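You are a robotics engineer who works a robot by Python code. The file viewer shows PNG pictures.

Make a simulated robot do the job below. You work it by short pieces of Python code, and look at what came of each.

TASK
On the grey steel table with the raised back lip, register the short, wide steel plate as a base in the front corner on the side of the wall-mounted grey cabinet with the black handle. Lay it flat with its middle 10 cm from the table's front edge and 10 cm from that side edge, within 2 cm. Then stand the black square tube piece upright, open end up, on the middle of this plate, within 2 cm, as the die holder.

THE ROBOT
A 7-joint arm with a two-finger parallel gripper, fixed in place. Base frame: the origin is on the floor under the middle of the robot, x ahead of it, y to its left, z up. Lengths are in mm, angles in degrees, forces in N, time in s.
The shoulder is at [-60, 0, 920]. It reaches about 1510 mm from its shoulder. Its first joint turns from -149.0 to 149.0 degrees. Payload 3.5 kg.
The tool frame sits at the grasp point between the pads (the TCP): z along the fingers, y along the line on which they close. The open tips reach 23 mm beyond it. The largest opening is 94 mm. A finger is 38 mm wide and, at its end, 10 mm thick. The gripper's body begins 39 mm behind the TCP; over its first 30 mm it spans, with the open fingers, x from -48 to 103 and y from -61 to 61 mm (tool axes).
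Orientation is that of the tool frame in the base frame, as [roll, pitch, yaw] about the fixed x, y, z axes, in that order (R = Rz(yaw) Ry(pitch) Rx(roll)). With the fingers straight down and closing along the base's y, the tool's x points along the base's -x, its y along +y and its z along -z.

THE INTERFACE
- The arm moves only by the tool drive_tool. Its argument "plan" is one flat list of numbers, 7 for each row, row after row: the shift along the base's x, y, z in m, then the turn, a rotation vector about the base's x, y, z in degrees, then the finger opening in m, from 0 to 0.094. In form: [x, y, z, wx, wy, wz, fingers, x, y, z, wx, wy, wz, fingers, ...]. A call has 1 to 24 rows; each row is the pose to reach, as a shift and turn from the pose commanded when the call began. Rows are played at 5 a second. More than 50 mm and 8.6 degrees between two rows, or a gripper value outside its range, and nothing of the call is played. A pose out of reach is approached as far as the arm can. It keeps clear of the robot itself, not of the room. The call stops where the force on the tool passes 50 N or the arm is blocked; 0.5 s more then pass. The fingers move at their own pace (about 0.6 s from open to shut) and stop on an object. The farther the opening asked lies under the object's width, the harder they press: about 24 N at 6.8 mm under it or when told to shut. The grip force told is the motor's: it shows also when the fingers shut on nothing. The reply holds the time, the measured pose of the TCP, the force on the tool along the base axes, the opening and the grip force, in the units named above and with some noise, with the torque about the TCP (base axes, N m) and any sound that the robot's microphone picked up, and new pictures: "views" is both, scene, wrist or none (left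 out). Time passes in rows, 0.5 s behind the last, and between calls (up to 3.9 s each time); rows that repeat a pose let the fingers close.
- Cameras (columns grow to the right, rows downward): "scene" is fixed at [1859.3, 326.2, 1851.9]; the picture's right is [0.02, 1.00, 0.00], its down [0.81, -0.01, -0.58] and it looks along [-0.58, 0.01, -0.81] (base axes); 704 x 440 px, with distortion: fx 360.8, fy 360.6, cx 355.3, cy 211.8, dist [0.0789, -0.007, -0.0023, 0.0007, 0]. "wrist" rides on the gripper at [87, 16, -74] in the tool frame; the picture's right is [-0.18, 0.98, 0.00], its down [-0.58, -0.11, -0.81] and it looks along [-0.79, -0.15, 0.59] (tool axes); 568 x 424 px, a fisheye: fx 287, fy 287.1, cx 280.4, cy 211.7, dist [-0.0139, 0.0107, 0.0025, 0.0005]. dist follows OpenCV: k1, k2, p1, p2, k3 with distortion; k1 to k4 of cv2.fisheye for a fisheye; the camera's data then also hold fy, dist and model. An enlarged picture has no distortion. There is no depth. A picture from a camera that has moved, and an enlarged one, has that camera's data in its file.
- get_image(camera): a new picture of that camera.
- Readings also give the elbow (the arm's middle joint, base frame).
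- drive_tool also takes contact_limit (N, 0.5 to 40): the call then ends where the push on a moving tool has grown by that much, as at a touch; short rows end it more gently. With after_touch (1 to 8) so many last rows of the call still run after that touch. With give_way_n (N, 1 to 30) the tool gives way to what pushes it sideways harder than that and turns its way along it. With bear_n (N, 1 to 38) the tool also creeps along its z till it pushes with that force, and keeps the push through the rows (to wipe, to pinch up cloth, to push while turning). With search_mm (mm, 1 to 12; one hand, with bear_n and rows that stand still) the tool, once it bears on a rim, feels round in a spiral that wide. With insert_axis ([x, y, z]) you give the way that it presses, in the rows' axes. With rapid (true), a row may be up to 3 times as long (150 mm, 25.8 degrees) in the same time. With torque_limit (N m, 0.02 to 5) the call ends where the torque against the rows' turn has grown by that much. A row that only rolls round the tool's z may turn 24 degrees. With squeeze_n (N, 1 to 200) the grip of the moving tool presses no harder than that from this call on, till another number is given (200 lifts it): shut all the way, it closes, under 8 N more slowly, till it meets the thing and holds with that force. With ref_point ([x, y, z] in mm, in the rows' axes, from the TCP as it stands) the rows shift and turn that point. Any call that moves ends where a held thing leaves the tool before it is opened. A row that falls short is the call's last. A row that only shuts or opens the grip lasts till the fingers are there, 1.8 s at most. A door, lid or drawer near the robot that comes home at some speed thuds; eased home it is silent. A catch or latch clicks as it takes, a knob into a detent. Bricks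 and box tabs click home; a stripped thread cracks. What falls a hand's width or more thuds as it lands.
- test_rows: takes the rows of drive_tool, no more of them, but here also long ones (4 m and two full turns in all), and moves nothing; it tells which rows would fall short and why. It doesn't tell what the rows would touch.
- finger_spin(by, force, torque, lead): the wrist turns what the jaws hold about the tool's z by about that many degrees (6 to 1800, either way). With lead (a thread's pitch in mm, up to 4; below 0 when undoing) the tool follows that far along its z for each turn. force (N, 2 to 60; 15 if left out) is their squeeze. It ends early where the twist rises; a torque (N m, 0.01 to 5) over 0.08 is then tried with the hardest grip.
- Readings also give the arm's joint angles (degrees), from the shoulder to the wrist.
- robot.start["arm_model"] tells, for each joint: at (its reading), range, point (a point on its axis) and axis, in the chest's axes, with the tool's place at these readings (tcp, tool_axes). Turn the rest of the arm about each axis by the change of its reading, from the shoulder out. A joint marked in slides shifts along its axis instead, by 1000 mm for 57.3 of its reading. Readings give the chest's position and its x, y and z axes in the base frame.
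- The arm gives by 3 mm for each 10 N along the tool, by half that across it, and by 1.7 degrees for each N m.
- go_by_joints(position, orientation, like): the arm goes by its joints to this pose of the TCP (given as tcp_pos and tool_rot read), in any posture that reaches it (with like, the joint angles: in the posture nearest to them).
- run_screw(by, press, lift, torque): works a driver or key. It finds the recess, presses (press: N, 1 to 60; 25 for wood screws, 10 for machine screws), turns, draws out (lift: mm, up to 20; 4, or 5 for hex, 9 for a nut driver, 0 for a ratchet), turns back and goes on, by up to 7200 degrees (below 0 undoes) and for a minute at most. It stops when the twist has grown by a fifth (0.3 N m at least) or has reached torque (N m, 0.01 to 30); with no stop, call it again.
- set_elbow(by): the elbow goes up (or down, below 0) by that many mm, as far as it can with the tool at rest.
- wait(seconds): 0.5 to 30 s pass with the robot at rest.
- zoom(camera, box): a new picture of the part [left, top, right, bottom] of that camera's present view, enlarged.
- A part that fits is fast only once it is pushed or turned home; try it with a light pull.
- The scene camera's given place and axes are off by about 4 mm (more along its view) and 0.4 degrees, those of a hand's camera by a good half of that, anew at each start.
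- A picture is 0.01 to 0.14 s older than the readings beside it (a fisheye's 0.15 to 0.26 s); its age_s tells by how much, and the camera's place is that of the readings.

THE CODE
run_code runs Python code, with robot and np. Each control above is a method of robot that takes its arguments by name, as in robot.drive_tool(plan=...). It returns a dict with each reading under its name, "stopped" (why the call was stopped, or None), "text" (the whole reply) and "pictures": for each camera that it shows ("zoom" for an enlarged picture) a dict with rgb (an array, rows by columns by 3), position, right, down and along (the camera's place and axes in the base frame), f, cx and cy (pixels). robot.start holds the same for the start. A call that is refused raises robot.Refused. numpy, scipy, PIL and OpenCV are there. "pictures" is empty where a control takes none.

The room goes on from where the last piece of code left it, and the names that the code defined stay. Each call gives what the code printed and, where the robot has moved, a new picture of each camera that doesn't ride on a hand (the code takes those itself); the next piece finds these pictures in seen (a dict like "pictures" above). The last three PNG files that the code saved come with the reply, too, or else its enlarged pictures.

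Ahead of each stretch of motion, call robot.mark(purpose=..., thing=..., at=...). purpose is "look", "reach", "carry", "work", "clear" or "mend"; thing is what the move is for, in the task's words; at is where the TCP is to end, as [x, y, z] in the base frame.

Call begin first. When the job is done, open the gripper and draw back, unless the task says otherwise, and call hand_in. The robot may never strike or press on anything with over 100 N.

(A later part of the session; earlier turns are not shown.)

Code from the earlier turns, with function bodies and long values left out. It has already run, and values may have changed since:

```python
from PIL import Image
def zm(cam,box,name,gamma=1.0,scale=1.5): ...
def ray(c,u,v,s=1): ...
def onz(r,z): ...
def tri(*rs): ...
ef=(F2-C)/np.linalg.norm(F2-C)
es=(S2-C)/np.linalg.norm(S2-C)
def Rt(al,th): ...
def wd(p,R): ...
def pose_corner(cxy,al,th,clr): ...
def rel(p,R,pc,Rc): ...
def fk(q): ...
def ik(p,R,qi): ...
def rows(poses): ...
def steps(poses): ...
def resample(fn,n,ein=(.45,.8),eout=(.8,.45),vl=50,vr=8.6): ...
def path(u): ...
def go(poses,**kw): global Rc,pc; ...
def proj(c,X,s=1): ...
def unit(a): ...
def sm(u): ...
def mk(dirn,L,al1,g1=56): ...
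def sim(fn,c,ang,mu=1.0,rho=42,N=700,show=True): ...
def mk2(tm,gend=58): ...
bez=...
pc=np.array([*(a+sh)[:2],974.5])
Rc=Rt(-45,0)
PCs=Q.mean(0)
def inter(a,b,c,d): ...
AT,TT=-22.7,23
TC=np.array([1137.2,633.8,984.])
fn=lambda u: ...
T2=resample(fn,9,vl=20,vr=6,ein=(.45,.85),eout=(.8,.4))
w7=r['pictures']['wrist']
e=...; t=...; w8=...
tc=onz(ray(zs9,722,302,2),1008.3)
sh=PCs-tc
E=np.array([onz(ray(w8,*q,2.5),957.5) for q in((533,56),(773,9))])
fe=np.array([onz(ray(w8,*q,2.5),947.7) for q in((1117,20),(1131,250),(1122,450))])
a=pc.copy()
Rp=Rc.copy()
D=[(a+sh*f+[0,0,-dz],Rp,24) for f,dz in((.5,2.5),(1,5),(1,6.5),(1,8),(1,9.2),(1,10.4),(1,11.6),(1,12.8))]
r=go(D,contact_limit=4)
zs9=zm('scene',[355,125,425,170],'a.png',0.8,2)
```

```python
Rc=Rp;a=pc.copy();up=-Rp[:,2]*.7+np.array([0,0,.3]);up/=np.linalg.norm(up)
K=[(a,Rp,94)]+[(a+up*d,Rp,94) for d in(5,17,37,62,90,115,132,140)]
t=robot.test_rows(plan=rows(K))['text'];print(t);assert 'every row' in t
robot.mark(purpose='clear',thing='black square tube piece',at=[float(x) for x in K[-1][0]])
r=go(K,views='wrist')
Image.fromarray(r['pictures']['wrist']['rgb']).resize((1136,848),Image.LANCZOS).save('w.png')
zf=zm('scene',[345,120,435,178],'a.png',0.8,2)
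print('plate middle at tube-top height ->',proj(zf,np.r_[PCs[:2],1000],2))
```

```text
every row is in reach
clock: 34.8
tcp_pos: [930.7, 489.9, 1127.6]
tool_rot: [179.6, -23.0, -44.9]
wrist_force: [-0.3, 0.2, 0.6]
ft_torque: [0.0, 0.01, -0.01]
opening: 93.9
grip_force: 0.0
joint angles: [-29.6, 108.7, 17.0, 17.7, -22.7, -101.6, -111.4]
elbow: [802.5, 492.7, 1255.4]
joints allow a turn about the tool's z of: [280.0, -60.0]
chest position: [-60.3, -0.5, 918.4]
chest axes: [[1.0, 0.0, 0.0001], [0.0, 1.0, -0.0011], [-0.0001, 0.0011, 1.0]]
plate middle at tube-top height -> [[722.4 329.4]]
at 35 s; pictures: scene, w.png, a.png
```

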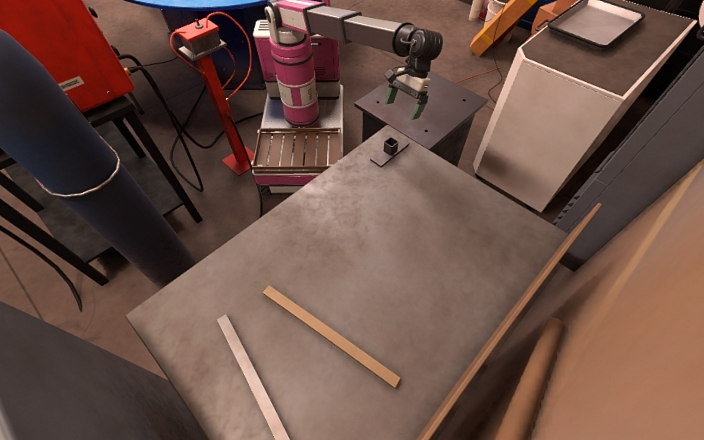

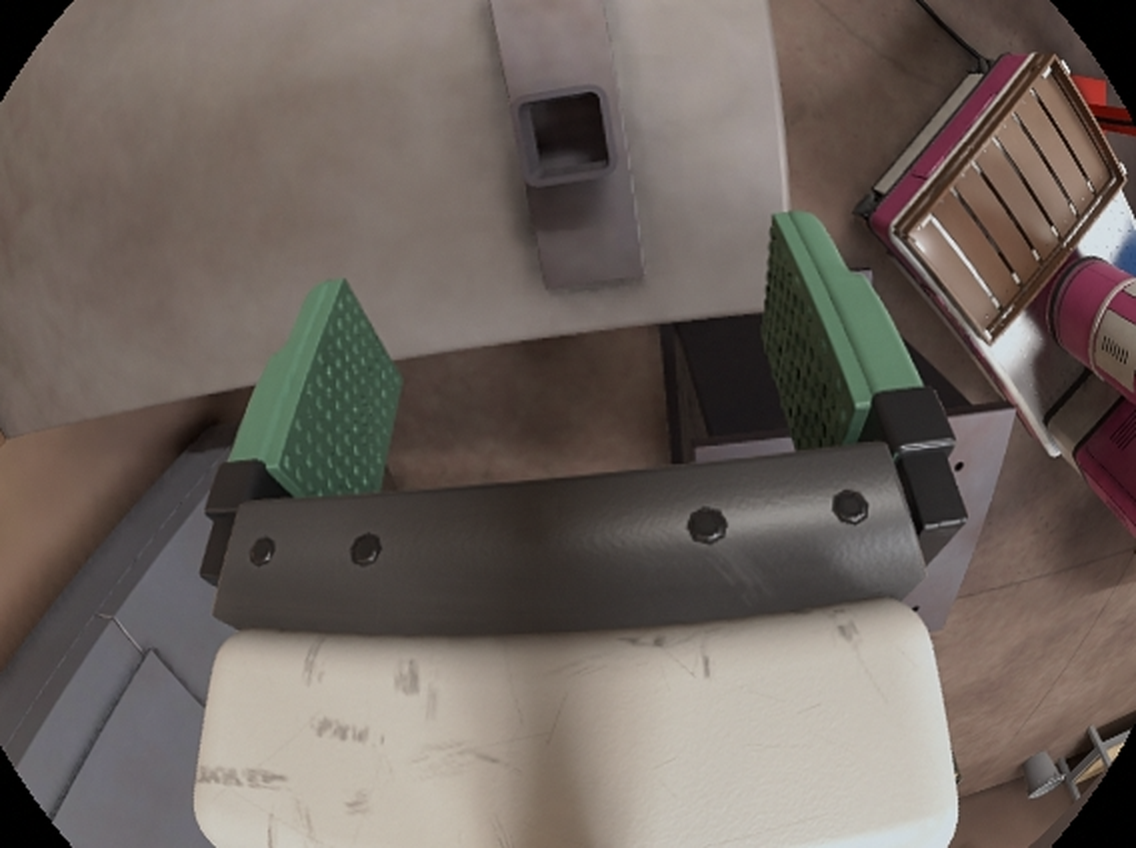

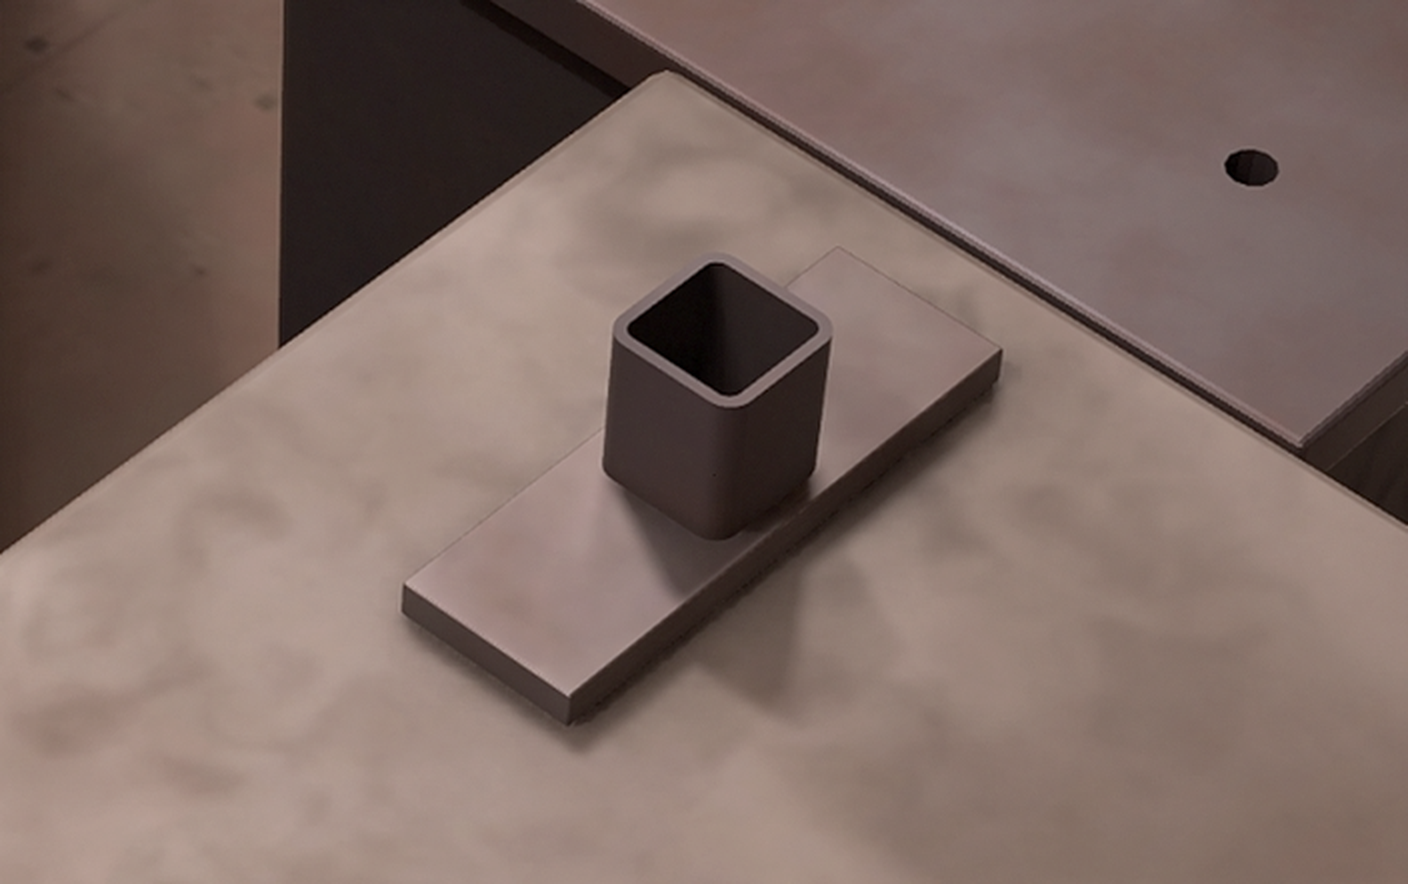

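Request:
hand_in()

```text
Handed in.
```

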